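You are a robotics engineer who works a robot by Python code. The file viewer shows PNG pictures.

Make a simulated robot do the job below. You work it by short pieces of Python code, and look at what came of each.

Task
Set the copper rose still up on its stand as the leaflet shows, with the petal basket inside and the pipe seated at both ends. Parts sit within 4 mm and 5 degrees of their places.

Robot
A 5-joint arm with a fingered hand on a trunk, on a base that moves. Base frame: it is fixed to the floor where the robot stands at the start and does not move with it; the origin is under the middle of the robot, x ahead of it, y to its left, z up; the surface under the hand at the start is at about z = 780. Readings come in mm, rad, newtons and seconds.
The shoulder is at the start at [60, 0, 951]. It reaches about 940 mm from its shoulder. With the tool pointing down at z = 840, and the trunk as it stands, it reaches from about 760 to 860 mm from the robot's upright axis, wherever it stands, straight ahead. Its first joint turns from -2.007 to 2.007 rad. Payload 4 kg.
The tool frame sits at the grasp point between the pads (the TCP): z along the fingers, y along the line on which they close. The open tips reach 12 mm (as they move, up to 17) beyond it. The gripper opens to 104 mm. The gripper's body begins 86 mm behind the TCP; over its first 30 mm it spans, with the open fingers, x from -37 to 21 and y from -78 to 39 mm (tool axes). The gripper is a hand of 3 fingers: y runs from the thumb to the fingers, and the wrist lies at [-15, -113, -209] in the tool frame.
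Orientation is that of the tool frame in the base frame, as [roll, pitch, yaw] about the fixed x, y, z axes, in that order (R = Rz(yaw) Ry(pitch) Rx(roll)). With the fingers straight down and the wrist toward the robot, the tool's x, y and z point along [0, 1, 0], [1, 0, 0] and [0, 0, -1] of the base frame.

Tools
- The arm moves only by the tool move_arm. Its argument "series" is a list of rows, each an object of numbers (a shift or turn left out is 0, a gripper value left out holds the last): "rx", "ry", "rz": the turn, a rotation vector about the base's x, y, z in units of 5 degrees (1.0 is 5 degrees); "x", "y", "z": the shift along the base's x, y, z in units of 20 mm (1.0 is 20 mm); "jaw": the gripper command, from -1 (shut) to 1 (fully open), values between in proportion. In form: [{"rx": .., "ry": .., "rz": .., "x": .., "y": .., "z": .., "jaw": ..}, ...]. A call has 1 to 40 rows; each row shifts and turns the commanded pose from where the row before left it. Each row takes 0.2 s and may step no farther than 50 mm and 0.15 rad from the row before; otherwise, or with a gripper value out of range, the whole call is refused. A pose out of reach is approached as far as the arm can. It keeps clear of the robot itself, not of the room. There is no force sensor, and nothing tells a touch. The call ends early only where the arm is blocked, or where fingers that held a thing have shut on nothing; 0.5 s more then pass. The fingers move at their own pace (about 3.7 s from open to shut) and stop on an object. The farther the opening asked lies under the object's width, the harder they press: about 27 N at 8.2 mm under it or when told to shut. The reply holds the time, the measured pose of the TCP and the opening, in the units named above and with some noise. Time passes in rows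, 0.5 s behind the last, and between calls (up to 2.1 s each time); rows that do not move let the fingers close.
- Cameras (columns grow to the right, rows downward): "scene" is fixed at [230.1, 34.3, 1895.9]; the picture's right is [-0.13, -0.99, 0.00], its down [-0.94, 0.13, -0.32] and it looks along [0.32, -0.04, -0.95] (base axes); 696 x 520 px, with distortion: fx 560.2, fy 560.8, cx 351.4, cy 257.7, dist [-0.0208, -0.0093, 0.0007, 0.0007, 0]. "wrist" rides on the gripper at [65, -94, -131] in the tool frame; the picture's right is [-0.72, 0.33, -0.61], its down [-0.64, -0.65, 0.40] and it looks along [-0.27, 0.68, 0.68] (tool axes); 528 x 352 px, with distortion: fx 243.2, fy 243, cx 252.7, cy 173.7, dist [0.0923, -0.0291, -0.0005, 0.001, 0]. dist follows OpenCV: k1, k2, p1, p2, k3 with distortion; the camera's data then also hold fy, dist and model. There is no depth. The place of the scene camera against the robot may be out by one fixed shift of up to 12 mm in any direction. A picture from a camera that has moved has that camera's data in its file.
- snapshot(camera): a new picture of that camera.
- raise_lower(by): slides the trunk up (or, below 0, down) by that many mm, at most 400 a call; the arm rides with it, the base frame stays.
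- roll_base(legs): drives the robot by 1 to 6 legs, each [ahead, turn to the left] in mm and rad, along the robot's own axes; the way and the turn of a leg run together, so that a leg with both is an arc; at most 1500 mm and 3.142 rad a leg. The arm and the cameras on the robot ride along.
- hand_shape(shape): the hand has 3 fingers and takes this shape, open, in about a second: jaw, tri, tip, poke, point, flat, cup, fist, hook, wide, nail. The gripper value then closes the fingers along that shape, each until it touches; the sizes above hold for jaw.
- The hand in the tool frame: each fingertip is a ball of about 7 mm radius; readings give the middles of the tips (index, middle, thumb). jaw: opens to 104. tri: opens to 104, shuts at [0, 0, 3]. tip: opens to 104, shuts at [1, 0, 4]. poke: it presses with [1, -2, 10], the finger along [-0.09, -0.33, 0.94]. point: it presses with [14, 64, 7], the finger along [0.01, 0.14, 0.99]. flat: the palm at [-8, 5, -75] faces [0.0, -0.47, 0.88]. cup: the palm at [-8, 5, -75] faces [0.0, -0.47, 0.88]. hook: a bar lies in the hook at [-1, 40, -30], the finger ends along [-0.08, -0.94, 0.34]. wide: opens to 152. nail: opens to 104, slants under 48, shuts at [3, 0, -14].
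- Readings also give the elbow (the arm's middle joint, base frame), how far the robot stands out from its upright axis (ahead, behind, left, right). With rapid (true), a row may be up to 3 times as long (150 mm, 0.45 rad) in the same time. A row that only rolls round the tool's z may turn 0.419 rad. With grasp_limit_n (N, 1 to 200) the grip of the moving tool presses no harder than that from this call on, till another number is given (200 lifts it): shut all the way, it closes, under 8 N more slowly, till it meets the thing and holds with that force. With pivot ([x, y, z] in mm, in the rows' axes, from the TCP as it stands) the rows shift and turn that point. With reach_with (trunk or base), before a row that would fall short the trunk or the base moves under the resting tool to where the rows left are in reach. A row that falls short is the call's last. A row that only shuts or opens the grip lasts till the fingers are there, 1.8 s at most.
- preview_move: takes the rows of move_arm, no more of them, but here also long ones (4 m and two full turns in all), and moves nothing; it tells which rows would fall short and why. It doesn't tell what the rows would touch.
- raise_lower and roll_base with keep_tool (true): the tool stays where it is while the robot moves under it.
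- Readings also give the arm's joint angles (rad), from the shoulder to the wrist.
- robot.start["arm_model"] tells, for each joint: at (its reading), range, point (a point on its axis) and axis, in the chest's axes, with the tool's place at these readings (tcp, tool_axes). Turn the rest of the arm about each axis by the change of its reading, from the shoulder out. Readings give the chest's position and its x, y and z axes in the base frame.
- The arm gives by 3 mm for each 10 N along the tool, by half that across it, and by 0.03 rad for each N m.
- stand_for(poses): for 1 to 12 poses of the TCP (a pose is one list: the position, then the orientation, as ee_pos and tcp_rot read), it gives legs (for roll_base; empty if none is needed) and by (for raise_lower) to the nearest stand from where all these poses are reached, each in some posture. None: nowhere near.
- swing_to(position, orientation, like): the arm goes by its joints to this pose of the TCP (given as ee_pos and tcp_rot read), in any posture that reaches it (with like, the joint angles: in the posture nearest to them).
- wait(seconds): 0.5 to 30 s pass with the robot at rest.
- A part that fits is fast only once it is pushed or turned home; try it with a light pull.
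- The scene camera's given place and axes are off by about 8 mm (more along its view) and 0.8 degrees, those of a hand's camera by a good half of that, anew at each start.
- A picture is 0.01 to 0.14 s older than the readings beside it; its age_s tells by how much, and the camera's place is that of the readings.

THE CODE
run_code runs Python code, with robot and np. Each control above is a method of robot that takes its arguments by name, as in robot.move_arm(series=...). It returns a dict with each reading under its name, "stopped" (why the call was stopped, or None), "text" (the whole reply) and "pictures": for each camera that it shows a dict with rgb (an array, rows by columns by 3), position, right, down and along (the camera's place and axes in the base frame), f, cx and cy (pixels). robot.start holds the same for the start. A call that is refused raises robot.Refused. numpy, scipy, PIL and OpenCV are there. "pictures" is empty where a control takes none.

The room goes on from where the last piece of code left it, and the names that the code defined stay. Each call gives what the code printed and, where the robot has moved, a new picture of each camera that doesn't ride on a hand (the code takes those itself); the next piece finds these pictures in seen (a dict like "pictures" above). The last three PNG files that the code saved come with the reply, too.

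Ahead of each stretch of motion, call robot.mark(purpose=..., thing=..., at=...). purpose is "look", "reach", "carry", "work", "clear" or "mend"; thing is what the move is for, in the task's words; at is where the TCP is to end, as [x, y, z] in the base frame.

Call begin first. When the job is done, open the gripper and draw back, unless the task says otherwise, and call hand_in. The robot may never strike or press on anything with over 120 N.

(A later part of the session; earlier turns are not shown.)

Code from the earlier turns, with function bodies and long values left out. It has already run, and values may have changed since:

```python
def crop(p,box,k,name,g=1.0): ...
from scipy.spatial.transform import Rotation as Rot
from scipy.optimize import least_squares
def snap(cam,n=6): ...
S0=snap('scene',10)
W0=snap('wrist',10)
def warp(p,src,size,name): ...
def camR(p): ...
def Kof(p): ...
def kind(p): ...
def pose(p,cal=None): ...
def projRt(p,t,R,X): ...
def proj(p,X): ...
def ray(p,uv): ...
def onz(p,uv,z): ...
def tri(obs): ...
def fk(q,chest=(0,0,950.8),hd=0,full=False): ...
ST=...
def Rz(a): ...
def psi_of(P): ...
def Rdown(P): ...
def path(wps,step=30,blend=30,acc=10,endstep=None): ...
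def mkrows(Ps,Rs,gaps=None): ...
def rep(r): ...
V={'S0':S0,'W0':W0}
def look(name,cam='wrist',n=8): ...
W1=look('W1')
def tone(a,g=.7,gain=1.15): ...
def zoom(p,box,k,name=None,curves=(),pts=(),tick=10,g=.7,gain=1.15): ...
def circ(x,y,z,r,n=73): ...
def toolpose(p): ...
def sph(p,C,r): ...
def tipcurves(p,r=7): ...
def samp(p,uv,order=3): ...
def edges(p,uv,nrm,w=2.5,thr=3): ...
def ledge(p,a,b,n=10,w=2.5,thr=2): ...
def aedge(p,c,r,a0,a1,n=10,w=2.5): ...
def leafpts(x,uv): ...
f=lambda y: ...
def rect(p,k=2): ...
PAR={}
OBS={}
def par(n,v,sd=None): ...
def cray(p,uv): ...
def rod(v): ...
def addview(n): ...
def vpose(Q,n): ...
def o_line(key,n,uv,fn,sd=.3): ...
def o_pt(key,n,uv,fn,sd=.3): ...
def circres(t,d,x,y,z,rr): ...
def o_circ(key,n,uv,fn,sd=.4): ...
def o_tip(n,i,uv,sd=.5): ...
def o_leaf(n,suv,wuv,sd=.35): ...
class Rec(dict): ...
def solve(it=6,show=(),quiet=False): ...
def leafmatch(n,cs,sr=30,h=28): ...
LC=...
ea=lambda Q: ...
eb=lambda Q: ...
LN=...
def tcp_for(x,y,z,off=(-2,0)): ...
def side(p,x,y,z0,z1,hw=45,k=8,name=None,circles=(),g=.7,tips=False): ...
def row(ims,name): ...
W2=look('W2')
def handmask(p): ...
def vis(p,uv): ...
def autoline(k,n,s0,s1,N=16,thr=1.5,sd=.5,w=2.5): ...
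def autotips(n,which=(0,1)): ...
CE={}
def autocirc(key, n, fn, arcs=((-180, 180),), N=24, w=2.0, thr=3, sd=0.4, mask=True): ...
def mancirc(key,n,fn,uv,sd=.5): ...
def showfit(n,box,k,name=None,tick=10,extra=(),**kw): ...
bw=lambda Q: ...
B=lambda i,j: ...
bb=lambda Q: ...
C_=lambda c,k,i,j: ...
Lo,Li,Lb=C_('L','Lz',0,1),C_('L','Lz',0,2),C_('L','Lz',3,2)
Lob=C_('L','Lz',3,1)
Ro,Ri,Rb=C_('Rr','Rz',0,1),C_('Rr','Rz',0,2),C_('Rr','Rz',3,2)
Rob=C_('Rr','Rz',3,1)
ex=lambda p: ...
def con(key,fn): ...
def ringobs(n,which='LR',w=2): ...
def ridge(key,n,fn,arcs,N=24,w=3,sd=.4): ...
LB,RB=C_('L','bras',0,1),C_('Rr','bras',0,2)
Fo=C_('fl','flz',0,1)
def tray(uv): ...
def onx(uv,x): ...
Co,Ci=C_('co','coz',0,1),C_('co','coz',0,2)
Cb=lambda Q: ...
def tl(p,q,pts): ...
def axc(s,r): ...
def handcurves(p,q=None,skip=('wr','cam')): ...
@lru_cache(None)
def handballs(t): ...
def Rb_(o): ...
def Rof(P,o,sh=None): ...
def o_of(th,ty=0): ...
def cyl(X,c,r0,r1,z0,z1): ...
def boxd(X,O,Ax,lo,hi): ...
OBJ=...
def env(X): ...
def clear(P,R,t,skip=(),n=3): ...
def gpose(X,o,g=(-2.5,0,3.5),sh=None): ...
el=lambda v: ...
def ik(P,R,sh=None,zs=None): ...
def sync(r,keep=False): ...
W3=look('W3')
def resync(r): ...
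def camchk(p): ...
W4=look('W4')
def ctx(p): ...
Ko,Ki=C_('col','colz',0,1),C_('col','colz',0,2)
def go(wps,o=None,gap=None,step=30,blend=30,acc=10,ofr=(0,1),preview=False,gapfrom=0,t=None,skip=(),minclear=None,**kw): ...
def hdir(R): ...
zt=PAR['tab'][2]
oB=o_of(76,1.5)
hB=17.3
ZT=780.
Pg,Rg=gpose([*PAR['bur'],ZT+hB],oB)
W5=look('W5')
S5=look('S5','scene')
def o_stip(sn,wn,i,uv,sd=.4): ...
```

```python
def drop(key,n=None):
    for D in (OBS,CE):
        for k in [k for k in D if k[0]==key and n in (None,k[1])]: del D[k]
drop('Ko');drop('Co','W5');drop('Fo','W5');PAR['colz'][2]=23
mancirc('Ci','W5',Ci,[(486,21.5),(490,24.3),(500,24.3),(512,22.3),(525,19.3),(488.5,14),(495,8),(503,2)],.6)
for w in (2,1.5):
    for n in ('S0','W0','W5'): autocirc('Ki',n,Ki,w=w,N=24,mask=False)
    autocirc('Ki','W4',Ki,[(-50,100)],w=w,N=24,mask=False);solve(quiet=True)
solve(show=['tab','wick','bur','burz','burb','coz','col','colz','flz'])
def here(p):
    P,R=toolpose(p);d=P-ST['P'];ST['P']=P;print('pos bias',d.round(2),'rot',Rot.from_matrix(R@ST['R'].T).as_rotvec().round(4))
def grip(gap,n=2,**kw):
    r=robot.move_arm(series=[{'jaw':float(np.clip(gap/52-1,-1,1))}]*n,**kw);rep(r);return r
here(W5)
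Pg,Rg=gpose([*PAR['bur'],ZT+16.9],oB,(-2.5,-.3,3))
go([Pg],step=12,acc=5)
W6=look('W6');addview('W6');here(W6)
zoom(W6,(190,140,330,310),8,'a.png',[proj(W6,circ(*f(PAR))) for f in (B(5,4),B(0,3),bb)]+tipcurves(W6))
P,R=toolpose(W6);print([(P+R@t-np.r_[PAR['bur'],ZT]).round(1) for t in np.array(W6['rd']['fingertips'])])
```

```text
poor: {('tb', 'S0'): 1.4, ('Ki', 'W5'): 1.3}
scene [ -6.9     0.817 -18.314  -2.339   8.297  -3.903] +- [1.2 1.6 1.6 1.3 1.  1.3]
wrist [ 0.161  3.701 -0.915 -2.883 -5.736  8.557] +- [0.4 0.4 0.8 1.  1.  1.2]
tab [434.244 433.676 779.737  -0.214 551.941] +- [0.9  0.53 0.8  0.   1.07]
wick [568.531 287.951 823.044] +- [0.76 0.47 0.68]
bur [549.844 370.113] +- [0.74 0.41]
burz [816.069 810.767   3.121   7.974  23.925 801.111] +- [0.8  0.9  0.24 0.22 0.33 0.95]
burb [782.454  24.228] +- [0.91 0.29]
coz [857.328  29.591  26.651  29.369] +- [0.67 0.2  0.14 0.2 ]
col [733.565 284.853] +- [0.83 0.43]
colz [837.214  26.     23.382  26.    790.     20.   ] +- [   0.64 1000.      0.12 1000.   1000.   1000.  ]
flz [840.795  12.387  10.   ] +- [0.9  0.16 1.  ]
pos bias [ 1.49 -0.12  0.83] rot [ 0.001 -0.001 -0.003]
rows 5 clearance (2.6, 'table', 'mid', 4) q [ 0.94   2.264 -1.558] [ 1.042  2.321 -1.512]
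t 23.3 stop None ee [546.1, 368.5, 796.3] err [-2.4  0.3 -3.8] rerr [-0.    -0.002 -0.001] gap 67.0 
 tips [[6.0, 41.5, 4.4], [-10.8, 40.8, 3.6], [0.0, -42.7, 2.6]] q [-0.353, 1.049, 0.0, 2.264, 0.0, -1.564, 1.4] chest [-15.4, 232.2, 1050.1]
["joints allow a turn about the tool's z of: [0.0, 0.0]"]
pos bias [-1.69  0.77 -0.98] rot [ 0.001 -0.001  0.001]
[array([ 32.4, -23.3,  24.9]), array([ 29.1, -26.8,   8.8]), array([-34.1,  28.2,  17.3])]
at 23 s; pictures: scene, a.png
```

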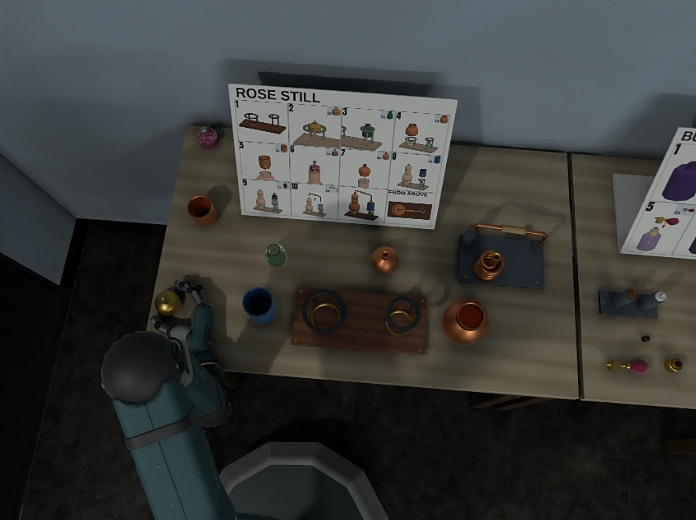

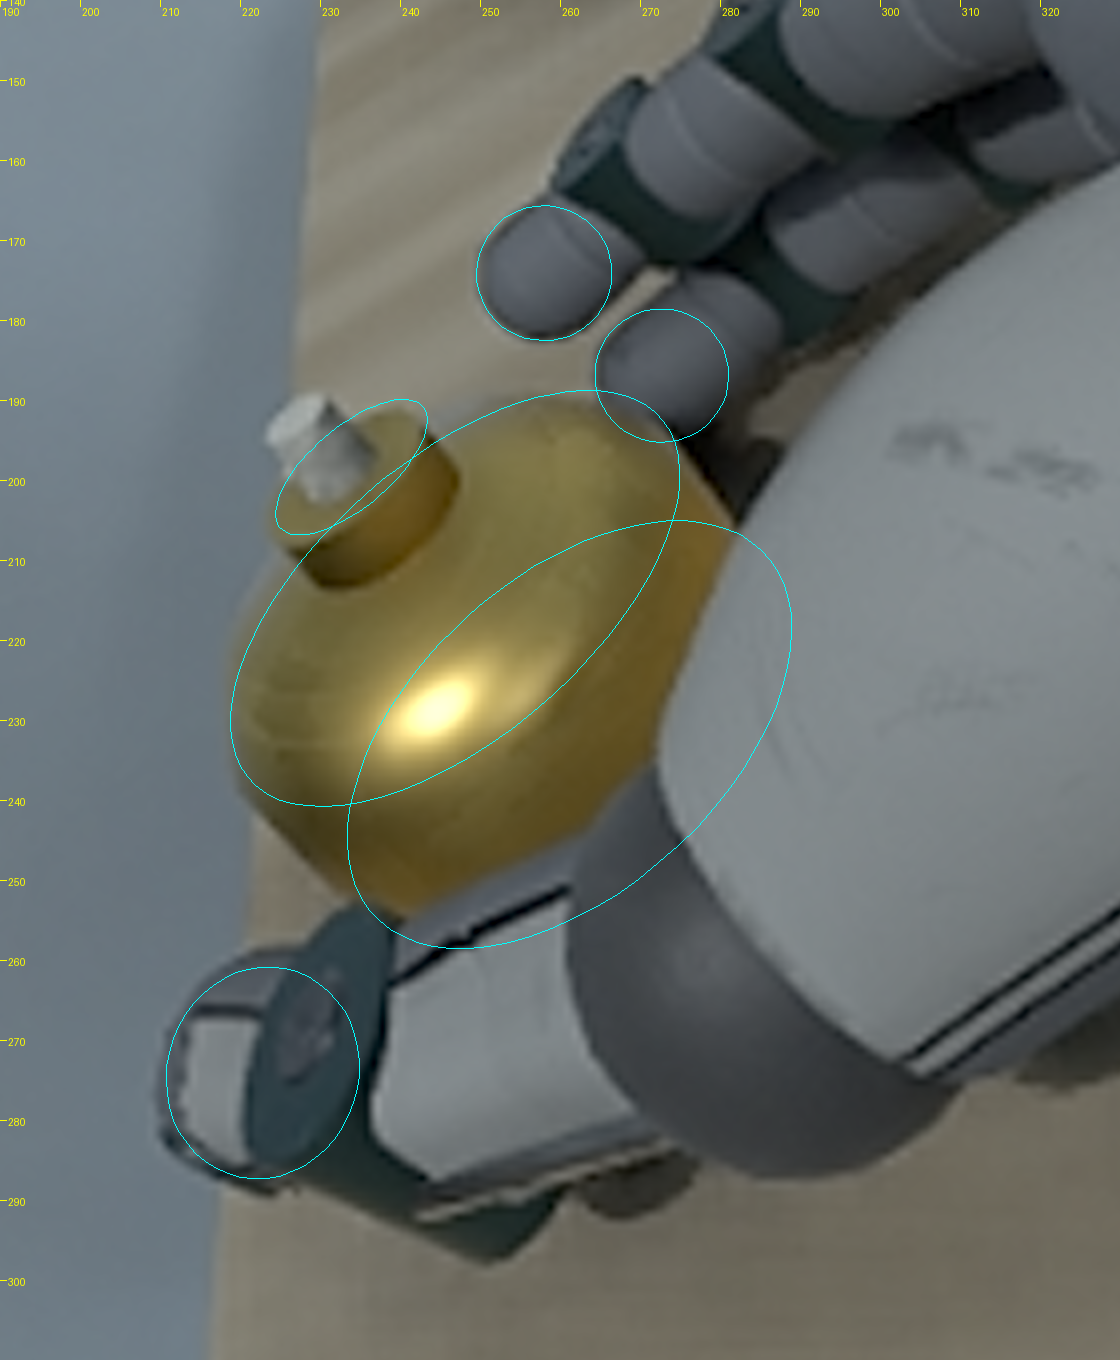

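```python
grip(0,1,grasp_limit_n=10)
W7=look('W7');addview('W7');camchk(W7)
zoom(W7,(190,140,330,310),8,'a.png',[proj(W7,circ(*f(PAR))) for f in (B(5,4),B(0,3),bb)]+tipcurves(W7))
```

```text
t 25.2 stop None ee [545.9, 368.4, 796.8] err [-0.9 -0.6 -2.3] rerr [-0.002 -0.003 -0.001] gap 40.4 
 tips [[6.1, 25.1, 3.4], [-11.0, 27.0, 4.7], [0.0, -31.2, 2.5]] q [-0.353, 1.049, 0.0, 2.264, 0.0, -1.566, 1.398] chest [-15.6, 232.1, 1050.2]
cam in tool [  68.213  -93.198 -131.499] tool from cam [546.717 368.813 799.582] fk [547.174 367.909 798.672]
at 25 s; pictures: scene, a.png
```

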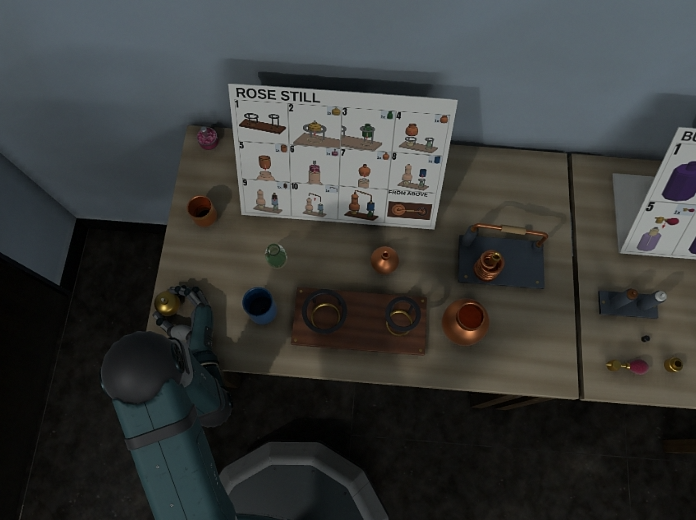

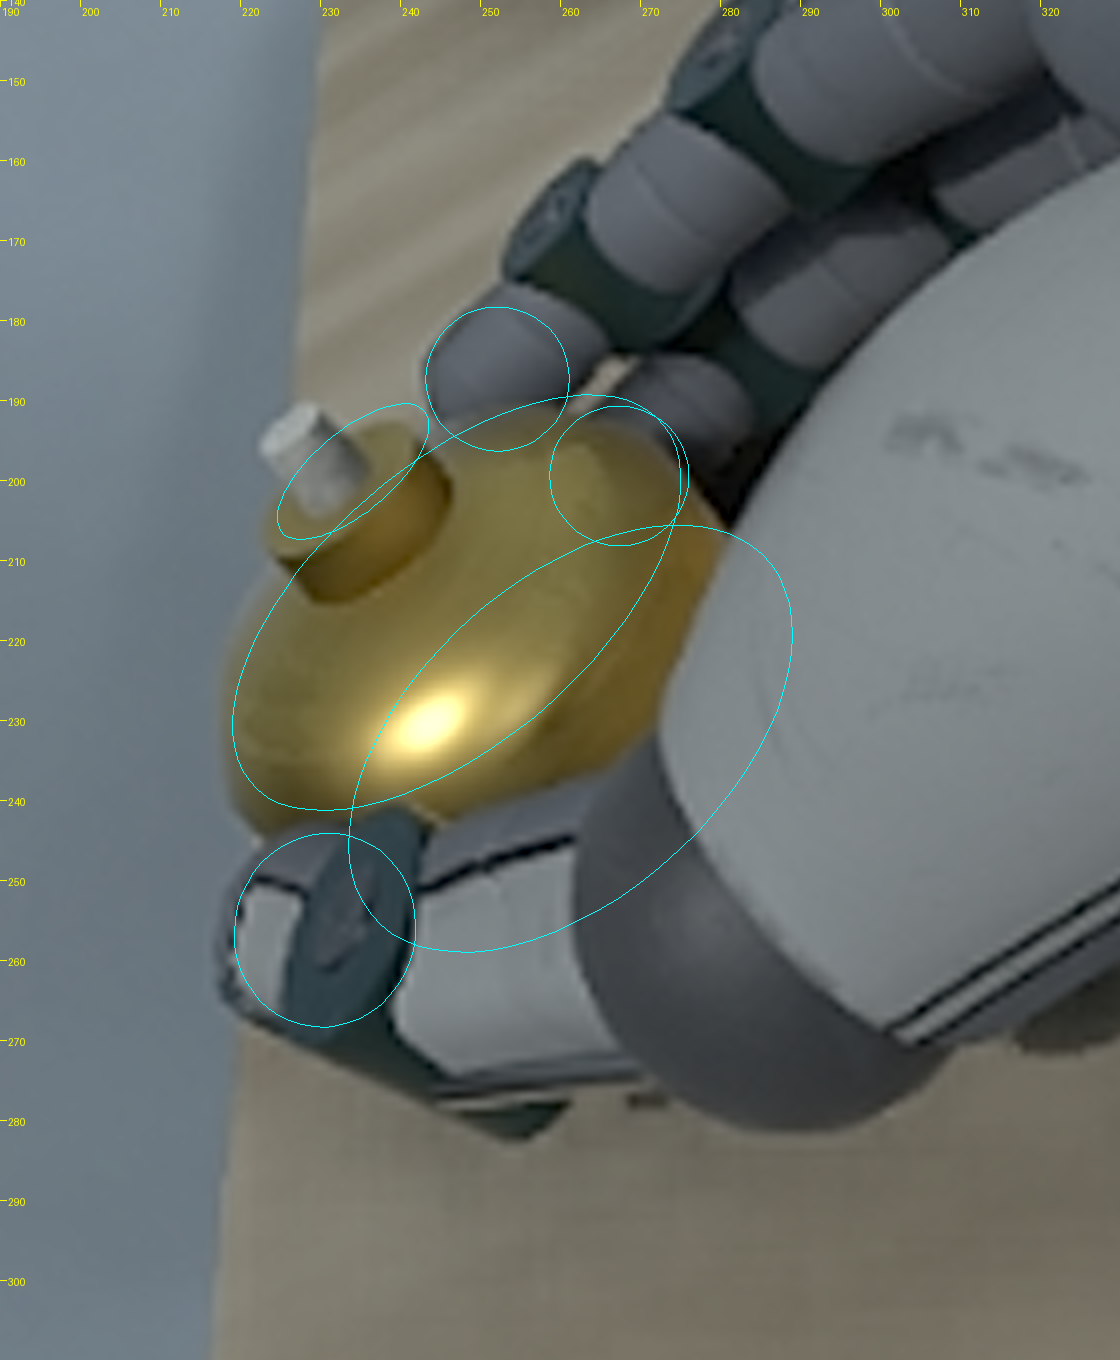

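```python
ST['P']=Pg.copy()+[-.8,.4,-.3]
HELD={'pts':None}
def hold(X,prof,P=None,R=None):
    P=ST['P'] if P is None else P;R=ST['R'] if R is None else R
    prof=np.array(prof,float);pp=np.concatenate([np.linspace(a,b,int(np.linalg.norm(b-a)/3)+2) for a,b in zip(prof[:-1],prof[1:])])
    HELD['pts']=(np.concatenate([circ(X[0],X[1],X[2]+h,r,25) for r,h in pp])-P)@R;HELD['g']=R.T@(np.array(X)-P);HELD['u']=R[2].copy();HELD['prof']=prof
def clear(P,R,t,skip=(),n=3):
    Bs,N=handballs(t)
    if HELD['pts'] is not None: Bs=np.r_[Bs,np.c_[HELD['pts'],np.zeros(len(HELD['pts']))]];N=np.r_[N,['held']*len(HELD['pts'])]
    D=env(P+Bs[:,:3]@R.T);o=[]
    for k,d in D.items():
        if k in skip: continue
        d=d-Bs[:,3];i=d.argmin();o.append((round(float(d[i]),1),k,str(N[i])))
    return sorted(o)[:n]
OBJ['cooler']=(PAR['co'].copy(),0,30,780,858);OBJ['column']=(PAR['col'].copy(),0,27,780,838)
hold(np.r_[PAR['bur'],ZT]-ST['R'][:,1]*[1.2,1.2,0],[(0,0),(24,0),(24,21),(18,27),(8,30),(8,36),(3,36),(3,43)]);print(HELD['g'])
ZB=792.
PL,RL=gpose([*PAR['L'],ZB],oB,HELD['g']);print(PL,np.degrees(np.arctan2(*hdir(RL)[1::-1])))
wp=[ST['P']+[0,0,35],[425,235,845],[425,110,835],PL+[-55,22,9]]
Ps,Rs=go(wp,blend=[20,70,30],t=28,skip=['table'],preview=True)
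for zs in (1050,1080,1110,1150): q=np.array([ik(p,r,zs=zs) for p,r in zip(Ps,Rs)]);print(zs,q.min(0),q.max(0))
```

```text
[-18.543  -1.064   7.214]
[473.53   50.9   811.758] 11.187714569550147
rows 15 clearance (4.8, 'ringL', 'idx', 12) q [ 0.924  2.277 -1.969] [ 1.076  2.683 -1.531]
would fall short: row 6, 7, 8, 9, 10 (row 6: joint 3 at its end (1 is at the shoulder); short by 7.0 mm and 0.017 rad; the last pose is in reach with the trunk moved by 50.0 mm; with reach_with the robot looks for a place from which the rows are in reach)
fingertips at the last pose, as now bent (base frame): [[428.0, 49.0, 825.0], [425.0, 46.0, 809.0], [415.0, 103.0, 818.0]]
1050 [ 0.923  2.277 -1.969] [ 1.076  2.684 -1.531]
1080 [ 1.027  2.215 -2.015] [ 1.187  2.612 -1.572]
1110 [ 1.127  2.146 -2.045] [ 1.289  2.535 -1.603]
1150 [ 1.254  2.046 -2.065] [ 1.414  2.426 -1.63 ]
at 25 s; pictures: scene
```

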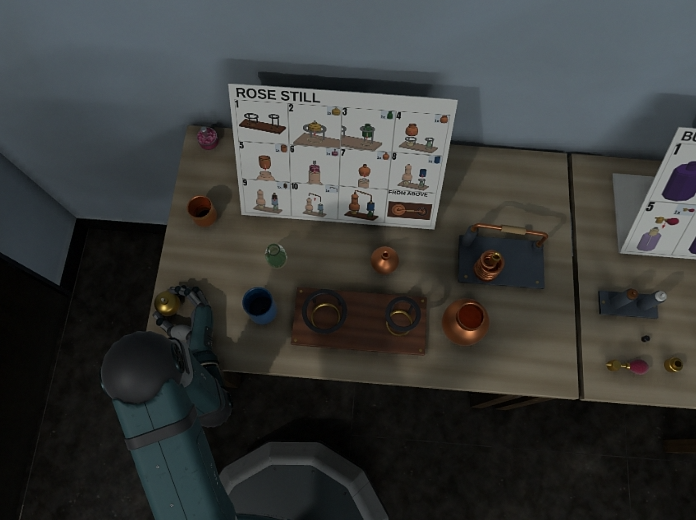

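```python
def sim(wps,o=None,t=28,skip=(),zs=None,start=None,blend=30,step=10):
    P0=ST['P'].copy()
    if start is not None: ST['P']=np.array(start,float)
    Ps,fr=path(wps,step,blend,100);ST['P']=P0;o0=np.array(ST['o']);o=o0 if o is None else np.array(o)
    for p,f in zip(Ps,fr): r=Rof(p,o0+(o-o0)*f);print(p.round(0),ik(p,r,zs=zs).round(2),clear(p,r,t,skip,2))
sim([[447,250,830],[442,150,826],[422,95,822],PL+[-58,12,8],PL+[0,0,6.5]],start=ST['P']+[0,0,40],zs=1090,blend=[70,40,20,0.1],step=14)
```

```text
[539. 359. 839.] [ 1.05  2.29 -1.59] [(39.4, 'table', 'held'), (64.0, 'cooler', 'palm2')]
[530. 348. 838.] [ 1.06  2.32 -1.63] [(38.6, 'table', 'held'), (53.9, 'cooler', 'palm2')]
[521. 337. 837.] [ 1.06  2.35 -1.66] [(37.7, 'table', 'held'), (45.1, 'cooler', 'palm2')]
[512. 327. 836.] [ 1.07  2.37 -1.7 ] [(36.8, 'table', 'held'), (38.1, 'cooler', 'palm2')]
[503. 316. 835.] [ 1.09  2.4  -1.73] [(33.2, 'cooler', 'palm2'), (36.0, 'table', 'held')]
[494. 306. 835.] [ 1.1   2.42 -1.77] [(30.9, 'cooler', 'palm2'), (35.1, 'table', 'held')]
[485. 295. 834.] [ 1.11  2.44 -1.81] [(24.6, 'cooler', 'mid'), (34.2, 'table', 'held')]
[477. 284. 833.] [ 1.13  2.46 -1.84] [(19.8, 'cooler', 'mid'), (33.4, 'table', 'held')]
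[469. 272. 832.] [ 1.14  2.48 -1.87] [(17.7, 'cooler', 'mid'), (32.5, 'table', 'held')]
[462. 260. 831.] [ 1.16  2.49 -1.9 ] [(18.4, 'cooler', 'mid'), (31.7, 'table', 'held')]
[456. 248. 830.] [ 1.17  2.51 -1.93] [(18.0, 'cooler', 'mid'), (30.9, 'table', 'held')]
[451. 235. 830.] [ 1.18  2.51 -1.95] [(15.1, 'cooler', 'idx'), (30.2, 'table', 'held')]
[448. 221. 829.] [ 1.19  2.52 -1.96] [(11.1, 'cooler', 'idx'), (29.5, 'table', 'held')]
[445. 208. 828.] [ 1.2   2.52 -1.97] [(9.4, 'cooler', 'idx'), (28.8, 'table', 'held')]
[444. 194. 828.] [ 1.2   2.52 -1.97] [(10.9, 'cooler', 'idx'), (28.3, 'table', 'held')]
[443. 180. 827.] [ 1.2   2.52 -1.97] [(10.3, 'cooler', 'held'), (25.6, 'board', 'mid')]
[442. 166. 827.] [ 1.2   2.52 -1.97] [(12.4, 'cooler', 'held'), (20.5, 'board', 'mid')]
[440. 152. 826.] [ 1.21  2.51 -1.97] [(14.7, 'board', 'held'), (17.8, 'cooler', 'held')]
[437. 139. 825.] [ 1.21  2.51 -1.97] [(12.6, 'board', 'held'), (15.2, 'ringL', 'idx')]
[433. 126. 824.] [ 1.21  2.51 -1.98] [(10.2, 'ringL', 'idx'), (11.7, 'board', 'held')]
[428. 112. 823.] [ 1.22  2.51 -1.98] [(8.8, 'ringL', 'idx'), (10.8, 'board', 'held')]
[424.  99. 822.] [ 1.22  2.51 -1.98] [(9.4, 'ringL', 'idx'), (9.8, 'board', 'held')]
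[420.  86. 821.] [ 1.22  2.51 -1.98] [(8.9, 'board', 'held'), (11.3, 'ringL', 'idx')]
[417.  72. 820.] [ 1.22  2.5  -1.97] [(7.9, 'board', 'held'), (8.6, 'brassL', 'held')]
[420.  62. 820.] [ 1.22  2.49 -1.95] [(4.3, 'brassL', 'held'), (7.2, 'board', 'held')]
[433.  59. 819.] [ 1.2   2.46 -1.91] [(2.8, 'brassL', 'held'), (4.1, 'ringL', 'held')]
[447.  56. 819.] [ 1.18  2.43 -1.86] [(2.5, 'brassL', 'held'), (6.4, 'board', 'held')]
[461.  54. 819.] [ 1.16  2.4  -1.81] [(2.1, 'brassL', 'held'), (4.9, 'ringL', 'idx')]
[474.  51. 818.] [ 1.15  2.37 -1.77] [(2.8, 'ringL', 'idx'), (2.9, 'brassL', 'held')]
at 25 s; pictures: none, as the robot has not moved
```

```python
robot.mark(purpose='carry',thing='burner',at=[float(v) for v in PL])
r=robot.raise_lower(by=38);ST['P']=ST['P']+[0,0,38];sync(r)
W8=look('W8');addview('W8');camchk(W8)
def heldcurves(p,idx=None):
    P,R=toolpose(p);u=R@HELD['u'];X=P+R@HELD['g'];a=np.cross(u,[1,0,0.]);a/=np.linalg.norm(a);b=np.cross(u,a);t=np.linspace(0,2*np.pi,60)
    return [proj(p,X+h*u+r*(np.outer(np.cos(t),a)+np.outer(np.sin(t),b))) for i,(r,h) in enumerate(HELD['prof']) if r>0 and (idx is None or i in idx)]
row([zoom(p,(205,160,305,280),7,None,heldcurves(p,(2,5,7))) for p in (W7,W8)],'a.png')
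wp=[[447,250,830],[443,150,826],[428,108,823]]
_=go(wp,blend=[70,30],t=28,preview=True,step=25,acc=7)
```

```text
t 26.3 stop None ee [546.7, 367.9, 836.0] err [-1.  -0.7 -1.8] rerr [-0.004 -0.001  0.   ] gap 40.4 
 tips [[6.1, 25.1, 3.4], [-11.0, 27.0, 4.7], [0.0, -31.2, 2.5]] q [-0.353, 1.049, 0.0, 2.264, 0.0, -1.564, 1.398] chest [-16.2, 232.5, 1089.9]
sh [ 43.164 223.776] hd -0.14591332444499633 [-15.1, 232.7, -0.145]
cam in tool [  65.7    -93.263 -130.848] tool from cam [547.573 368.045 836.162] fk [546.659 367.675 837.905]
rows 16 clearance (8.0, 'ringL', 'idx', 14) q [ 1.051  2.268 -1.977] [ 1.217  2.52  -1.57 ]
every row is in reach
fingertips at the last pose, as now bent (base frame): [[439.0, 85.0, 828.0], [436.0, 81.0, 811.0], [422.0, 138.0, 820.0]]
at 26 s; pictures: scene, a.png
```

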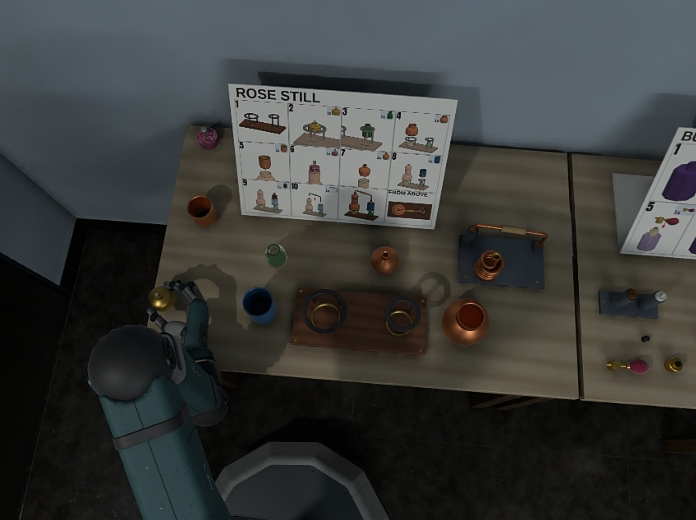

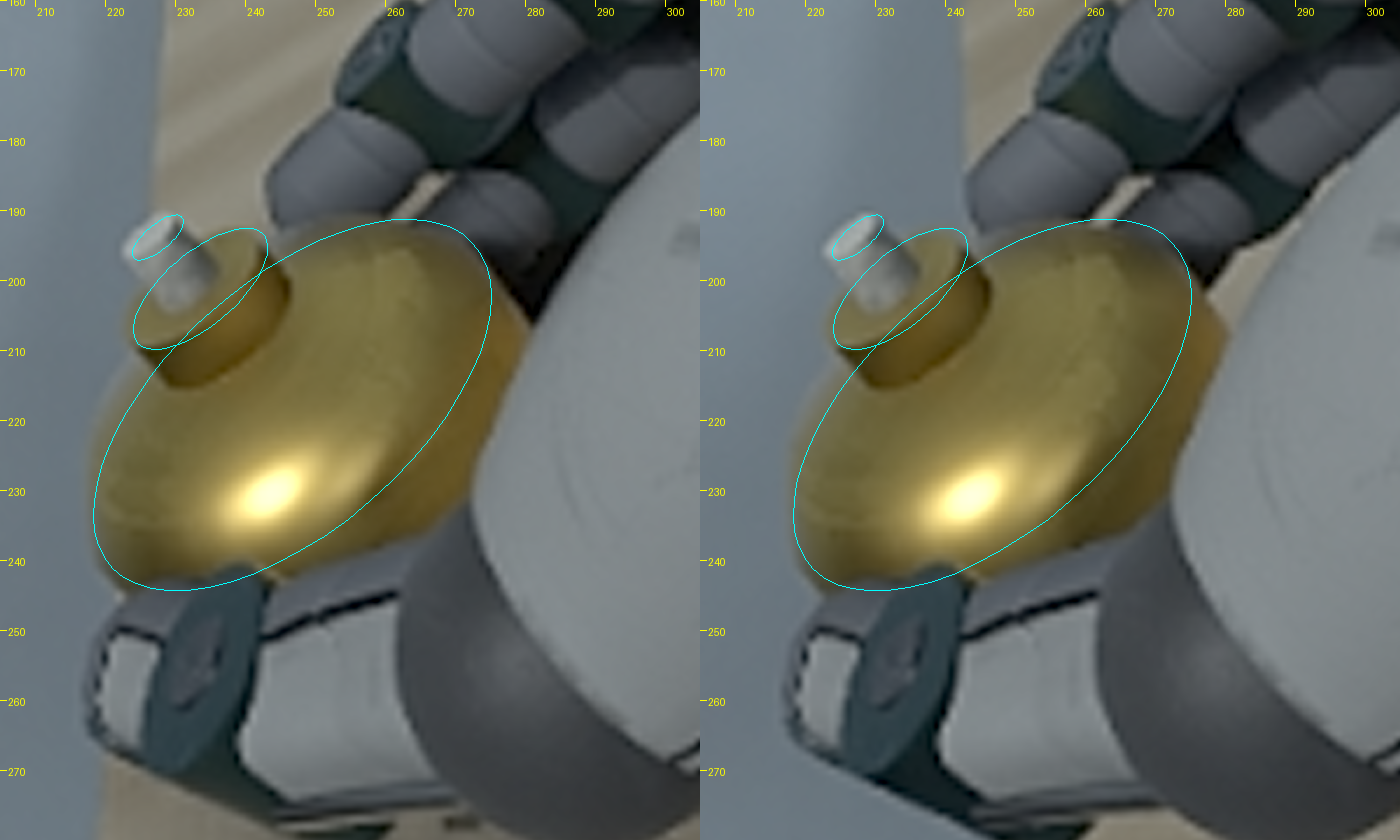

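```python
ST['sh']=np.array([43.6,223.5]);ST['zs']=1088.7
go(wp,blend=[70,30],t=28,step=25,acc=7)
W9=look('W9');addview('W9');camchk(W9)
ex=lambda p:[proj(p,circ(*f(PAR))) for f in (Lo,Li,Lob,Ro,Ri,Rob,LB,RB)]
zoom(W9,(0,0,528,352),3,'w.png',heldcurves(W9,(2,5,7))+ex(W9)+ctx(W9),tick=50)
zoom(W9,(200,30,420,200),7,'a.png')
```

```text
rows 16 clearance (8.0, 'ringL', 'idx', 14) q [ 1.046  2.272 -1.977] [ 1.214  2.524 -1.569]
t 30.0 stop None ee [427.3, 109.0, 821.4] err [-0.7  1.  -1.6] rerr [ 0.003  0.003 -0.001] gap 40.1 
 tips [[6.1, 25.1, 3.4], [-11.0, 27.0, 4.7], [-1.1, -31.1, 2.7]] q [0.241, 1.216, 0.0, 2.512, 0.0, -1.976, 1.4] chest [-16.2, 232.4, 1089.9]
["joints allow a turn about the tool's z of: [0.0, 0.0]"]
cam in tool [  66.096  -92.802 -131.963] tool from cam [427.459 107.943 822.471] fk [426.927 107.577 823.108]
at 30 s; pictures: scene, w.png, a.png
```

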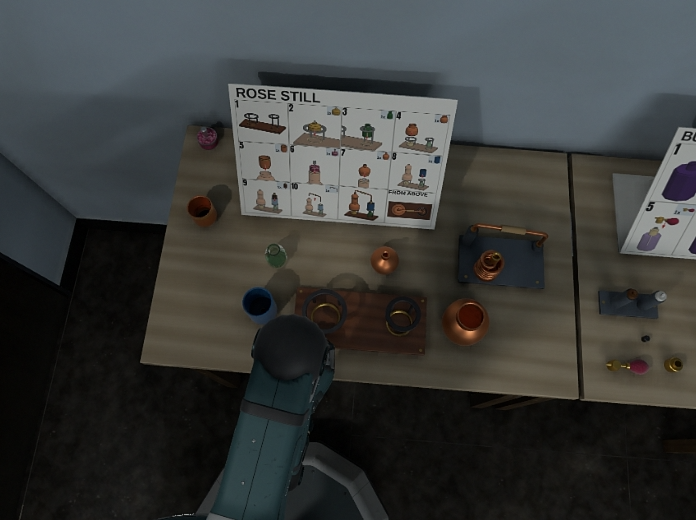

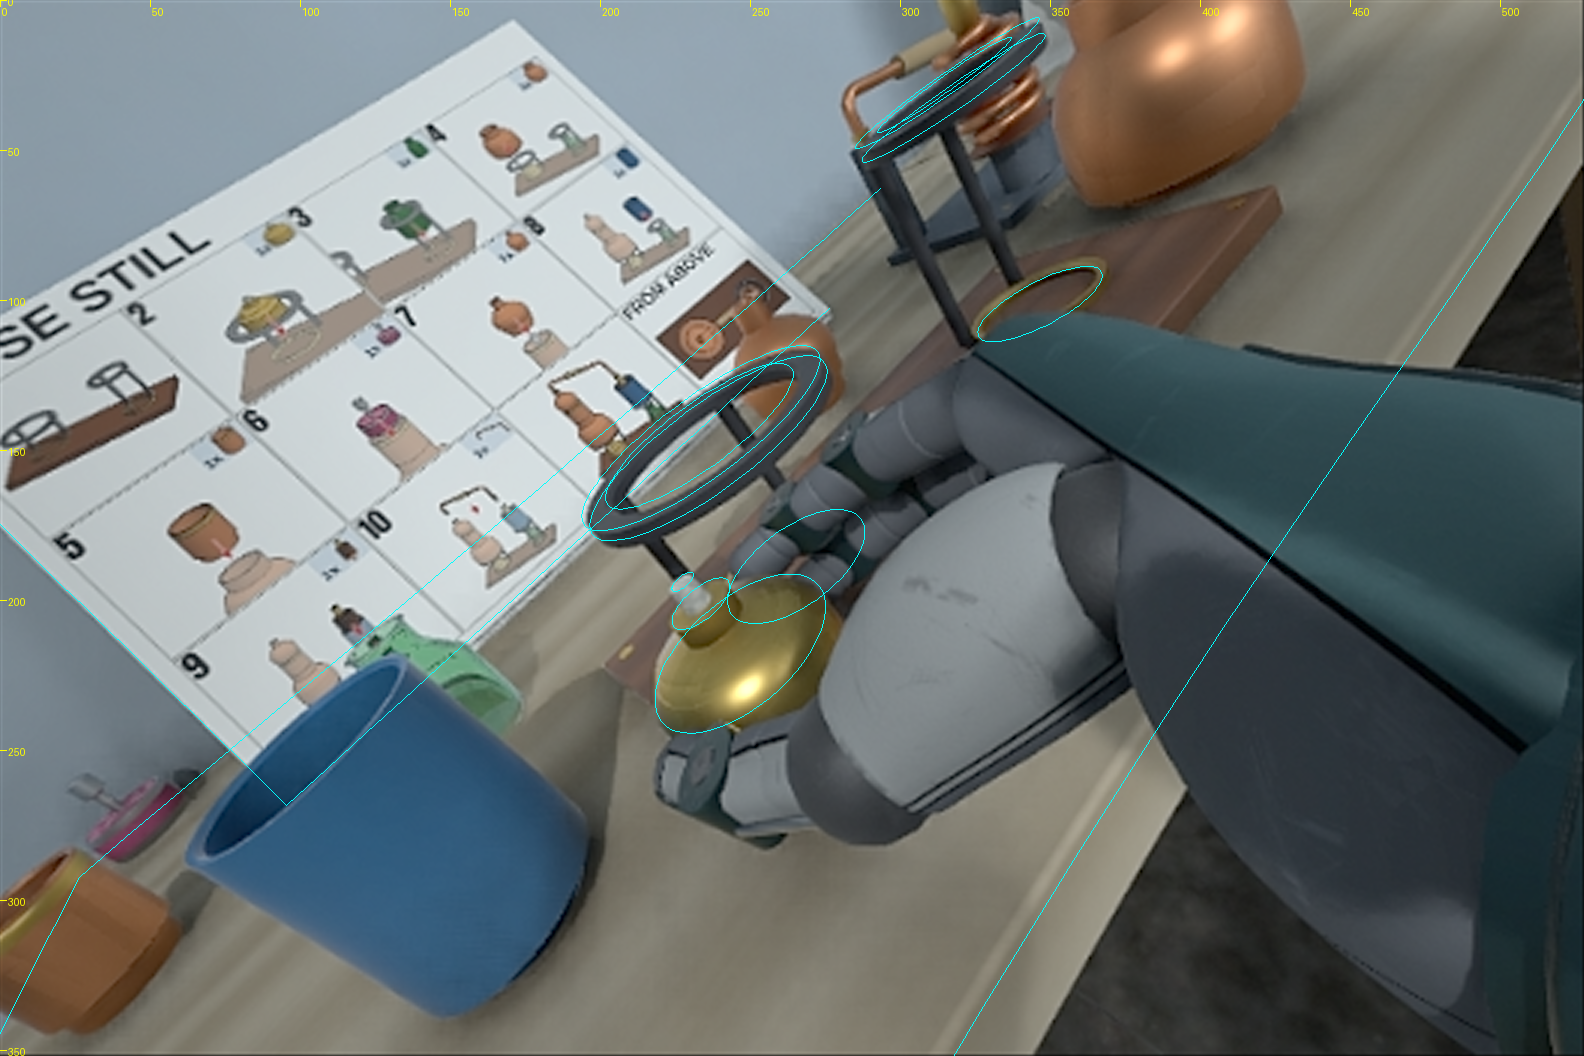

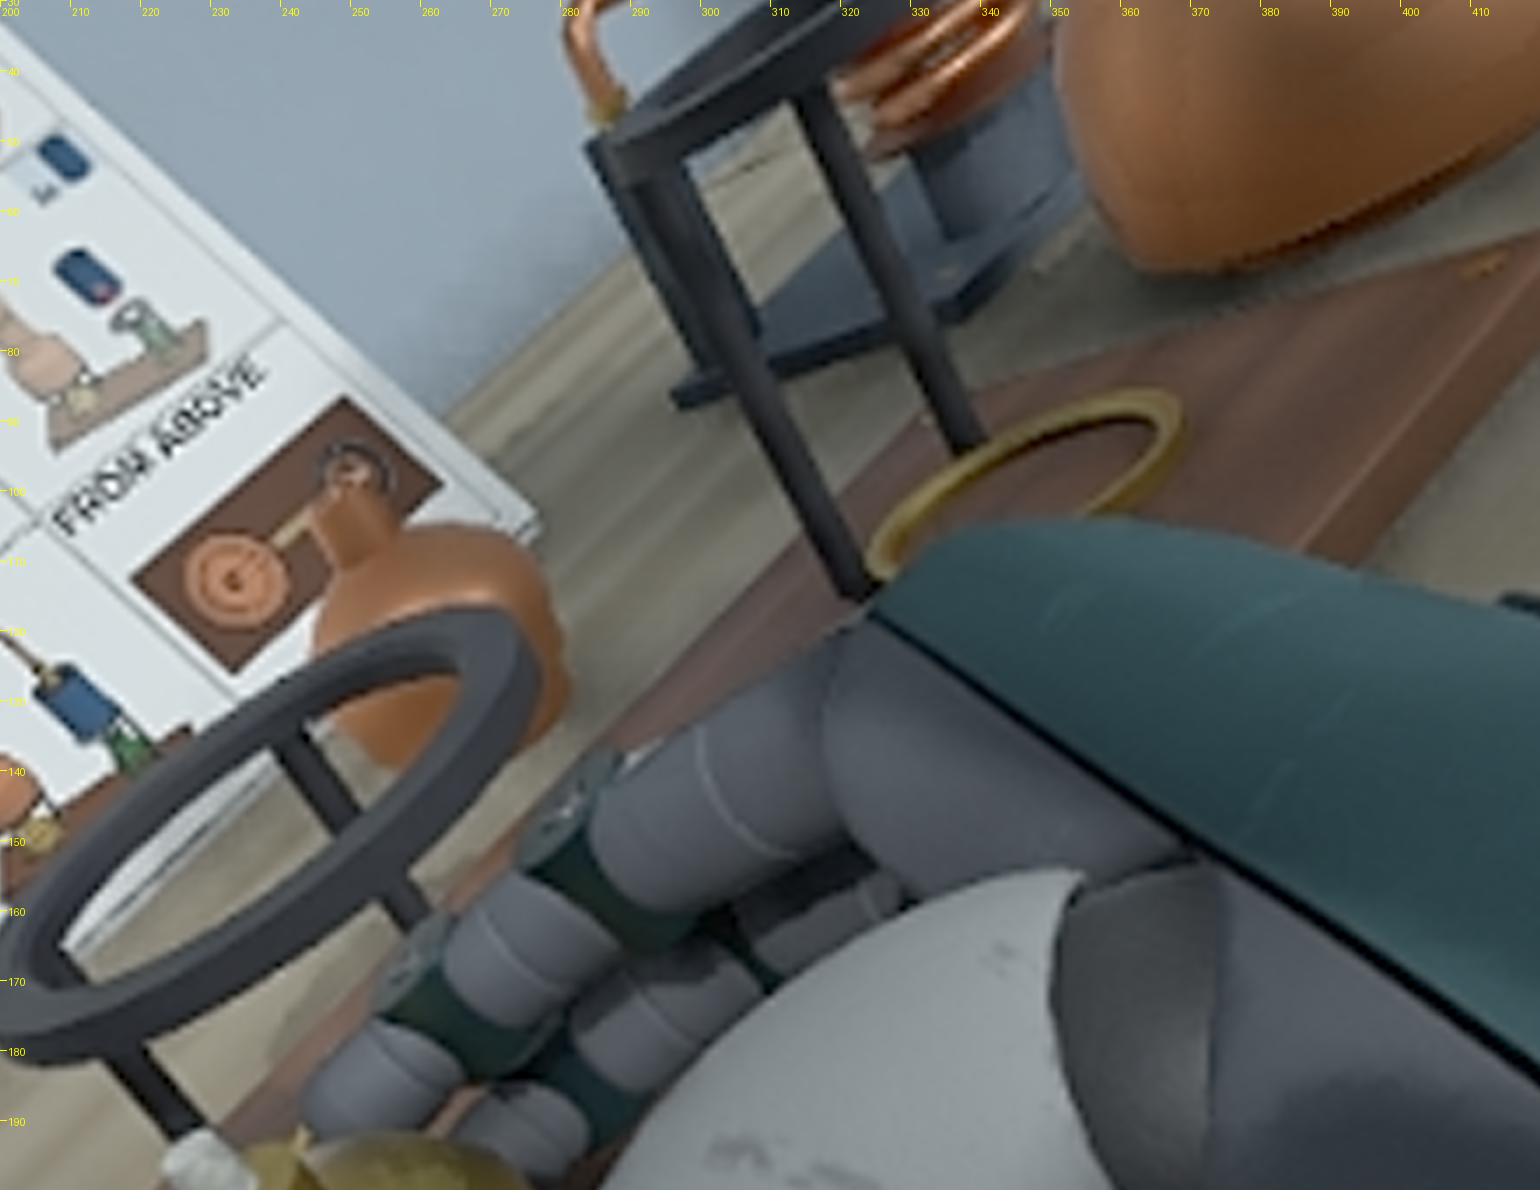

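```python
for k in [k for k in OBS if k[0] in ('tl','tl2','tf','tb')]:
    OBS[k]=(lambda f:(lambda Q,PS:f(Q,PS)*.4))(OBS[k])
LF=PAR['leaf'];print(leafmatch('W9',LC,8))
con('thL',lambda Q:(Q['Lz'][0]-Q['Lz'][3]-6)/1.5);con('thR',lambda Q:(Q['Rz'][0]-Q['Rz'][3]-6)/1.5)
con('LRd',lambda Q:(np.linalg.norm(Q['Rr']-Q['L'])-150)/.3)
PAR['Lz'][3]=845;PAR['Rz'][3]=875;PAR['bras'][0]=796
for w in (2.5,1.5):
    autocirc('Lo','W9',Lo,[(95,265)],w=w,N=36);autocirc('Lob','W9',Lob,[(-80,80)],w=w,N=36);autocirc('Li','W9',Li,[(-60,60)],w=w,N=36);autocirc('Lb','W9',Lb,[(120,240)],w=w,N=36)
    autocirc('Ro','W9',Ro,[(95,250)],w=w,N=36);autocirc('Rob','W9',Rob,[(-45,80)],w=w,N=36);ridge('RB','W9',RB,[(40,260)],w=5);solve(quiet=True)
par('bd',[794,60,135],[4,3,3])
bc=lambda Q,sa,sb:np.r_[(Q['L']+Q['Rr'])/2,Q['bd'][0]]+sa*Q['bd'][1]*ea(Q)+sb*Q['bd'][2]*eb(Q)
LN['bb_']=lambda Q:(bc(Q,1,-1),eb(Q));LN['bl']=lambda Q:(bc(Q,-1,-1),ea(Q));LN['br']=lambda Q:(bc(Q,-1,1),ea(Q));LN['bf']=lambda Q:(bc(Q,-1,-1),eb(Q))
for w in (3,1.5):
    print(autoline('bb_','W9',110,260,w=w),autoline('br','W9',5,100,w=w),autoline('bl','W0',20,115,w=w),autoline('bb_','W0',5,110,w=w),autoline('bl','S1',5,115,w=1.5),autoline('br','S1',5,115,w=1.5),autoline('bb_','S1',5,260,w=1.5));solve(quiet=True)
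solve(show=['tab','wick','L','Rr','Lz','Rz','bras','bd','tipoff','aW9','fl','flz','co','coz','col'])
showfit('W9',(185,0,435,240),6,'a.png',20,[proj(W9,[bc(PAR,*s) for s in [(1,-1),(1,0),(1,1),(0,1),(-1,1),(-1,.5)]])])
row([side(W9,*PAR['L'],770,880,50,6),side(W9,*PAR['Rr'],770,900,45,6),side(W9,*PAR['co'],755,880,40,6)],'b.png')
```

```text
35
7 13 4 16 10 16 11
6 16 3 16 5 16 15
poor: {('Ki', 'W5'): 1.3, ('bl', 'S1'): 1.5}
scene [ -6.406   2.129 -18.967  -1.244   8.231  -4.107] +- [1.1 1.5 1.3 1.2 0.9 1.1]
wrist [-0.05   3.833 -0.892 -2.853 -5.02   9.314] +- [0.4 0.3 0.7 0.8 0.9 1.1]
tab [434.379 433.353 780.363  -0.215 552.495] +- [1.14 0.63 1.08 0.   1.47]
wick [568.455 287.783 822.906] +- [0.69 0.43 0.66]
L [475.972  51.622] +- [0.59 0.47]
Rr [444.183 -94.876] +- [0.65 0.58]
Lz [850.217  43.976  35.199 844.531] +- [0.6  0.12 0.15 0.6 ]
Rz [880.587  33.239  24.364 874.479] +- [0.64 0.17 0.23 0.64]
bras [795.262  26.971  24.38 ] +- [0.7  0.18 0.2 ]
bd [792.075  59.043 136.429] +- [0.71 0.24 0.29]
tipoff [0.085 0.206 0.097] +- [0.41 0.46 0.47]
aW9 [ 0.031  0.089  0.175  0.001 -0.    -0.001] +- [0.33 0.35 0.39 0.   0.   0.  ]
fl [618.562 138.492] +- [0.74 0.45]
flz [840.432  12.392  10.   ] +- [0.84 0.16 1.  ]
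co [509.259 178.227] +- [0.6  0.39]
coz [857.044  29.646  26.707  29.495] +- [0.61 0.2  0.14 0.2 ]
col [733.687 284.706] +- [0.75 0.4 ]
at 30 s; pictures: a.png, b.png
```

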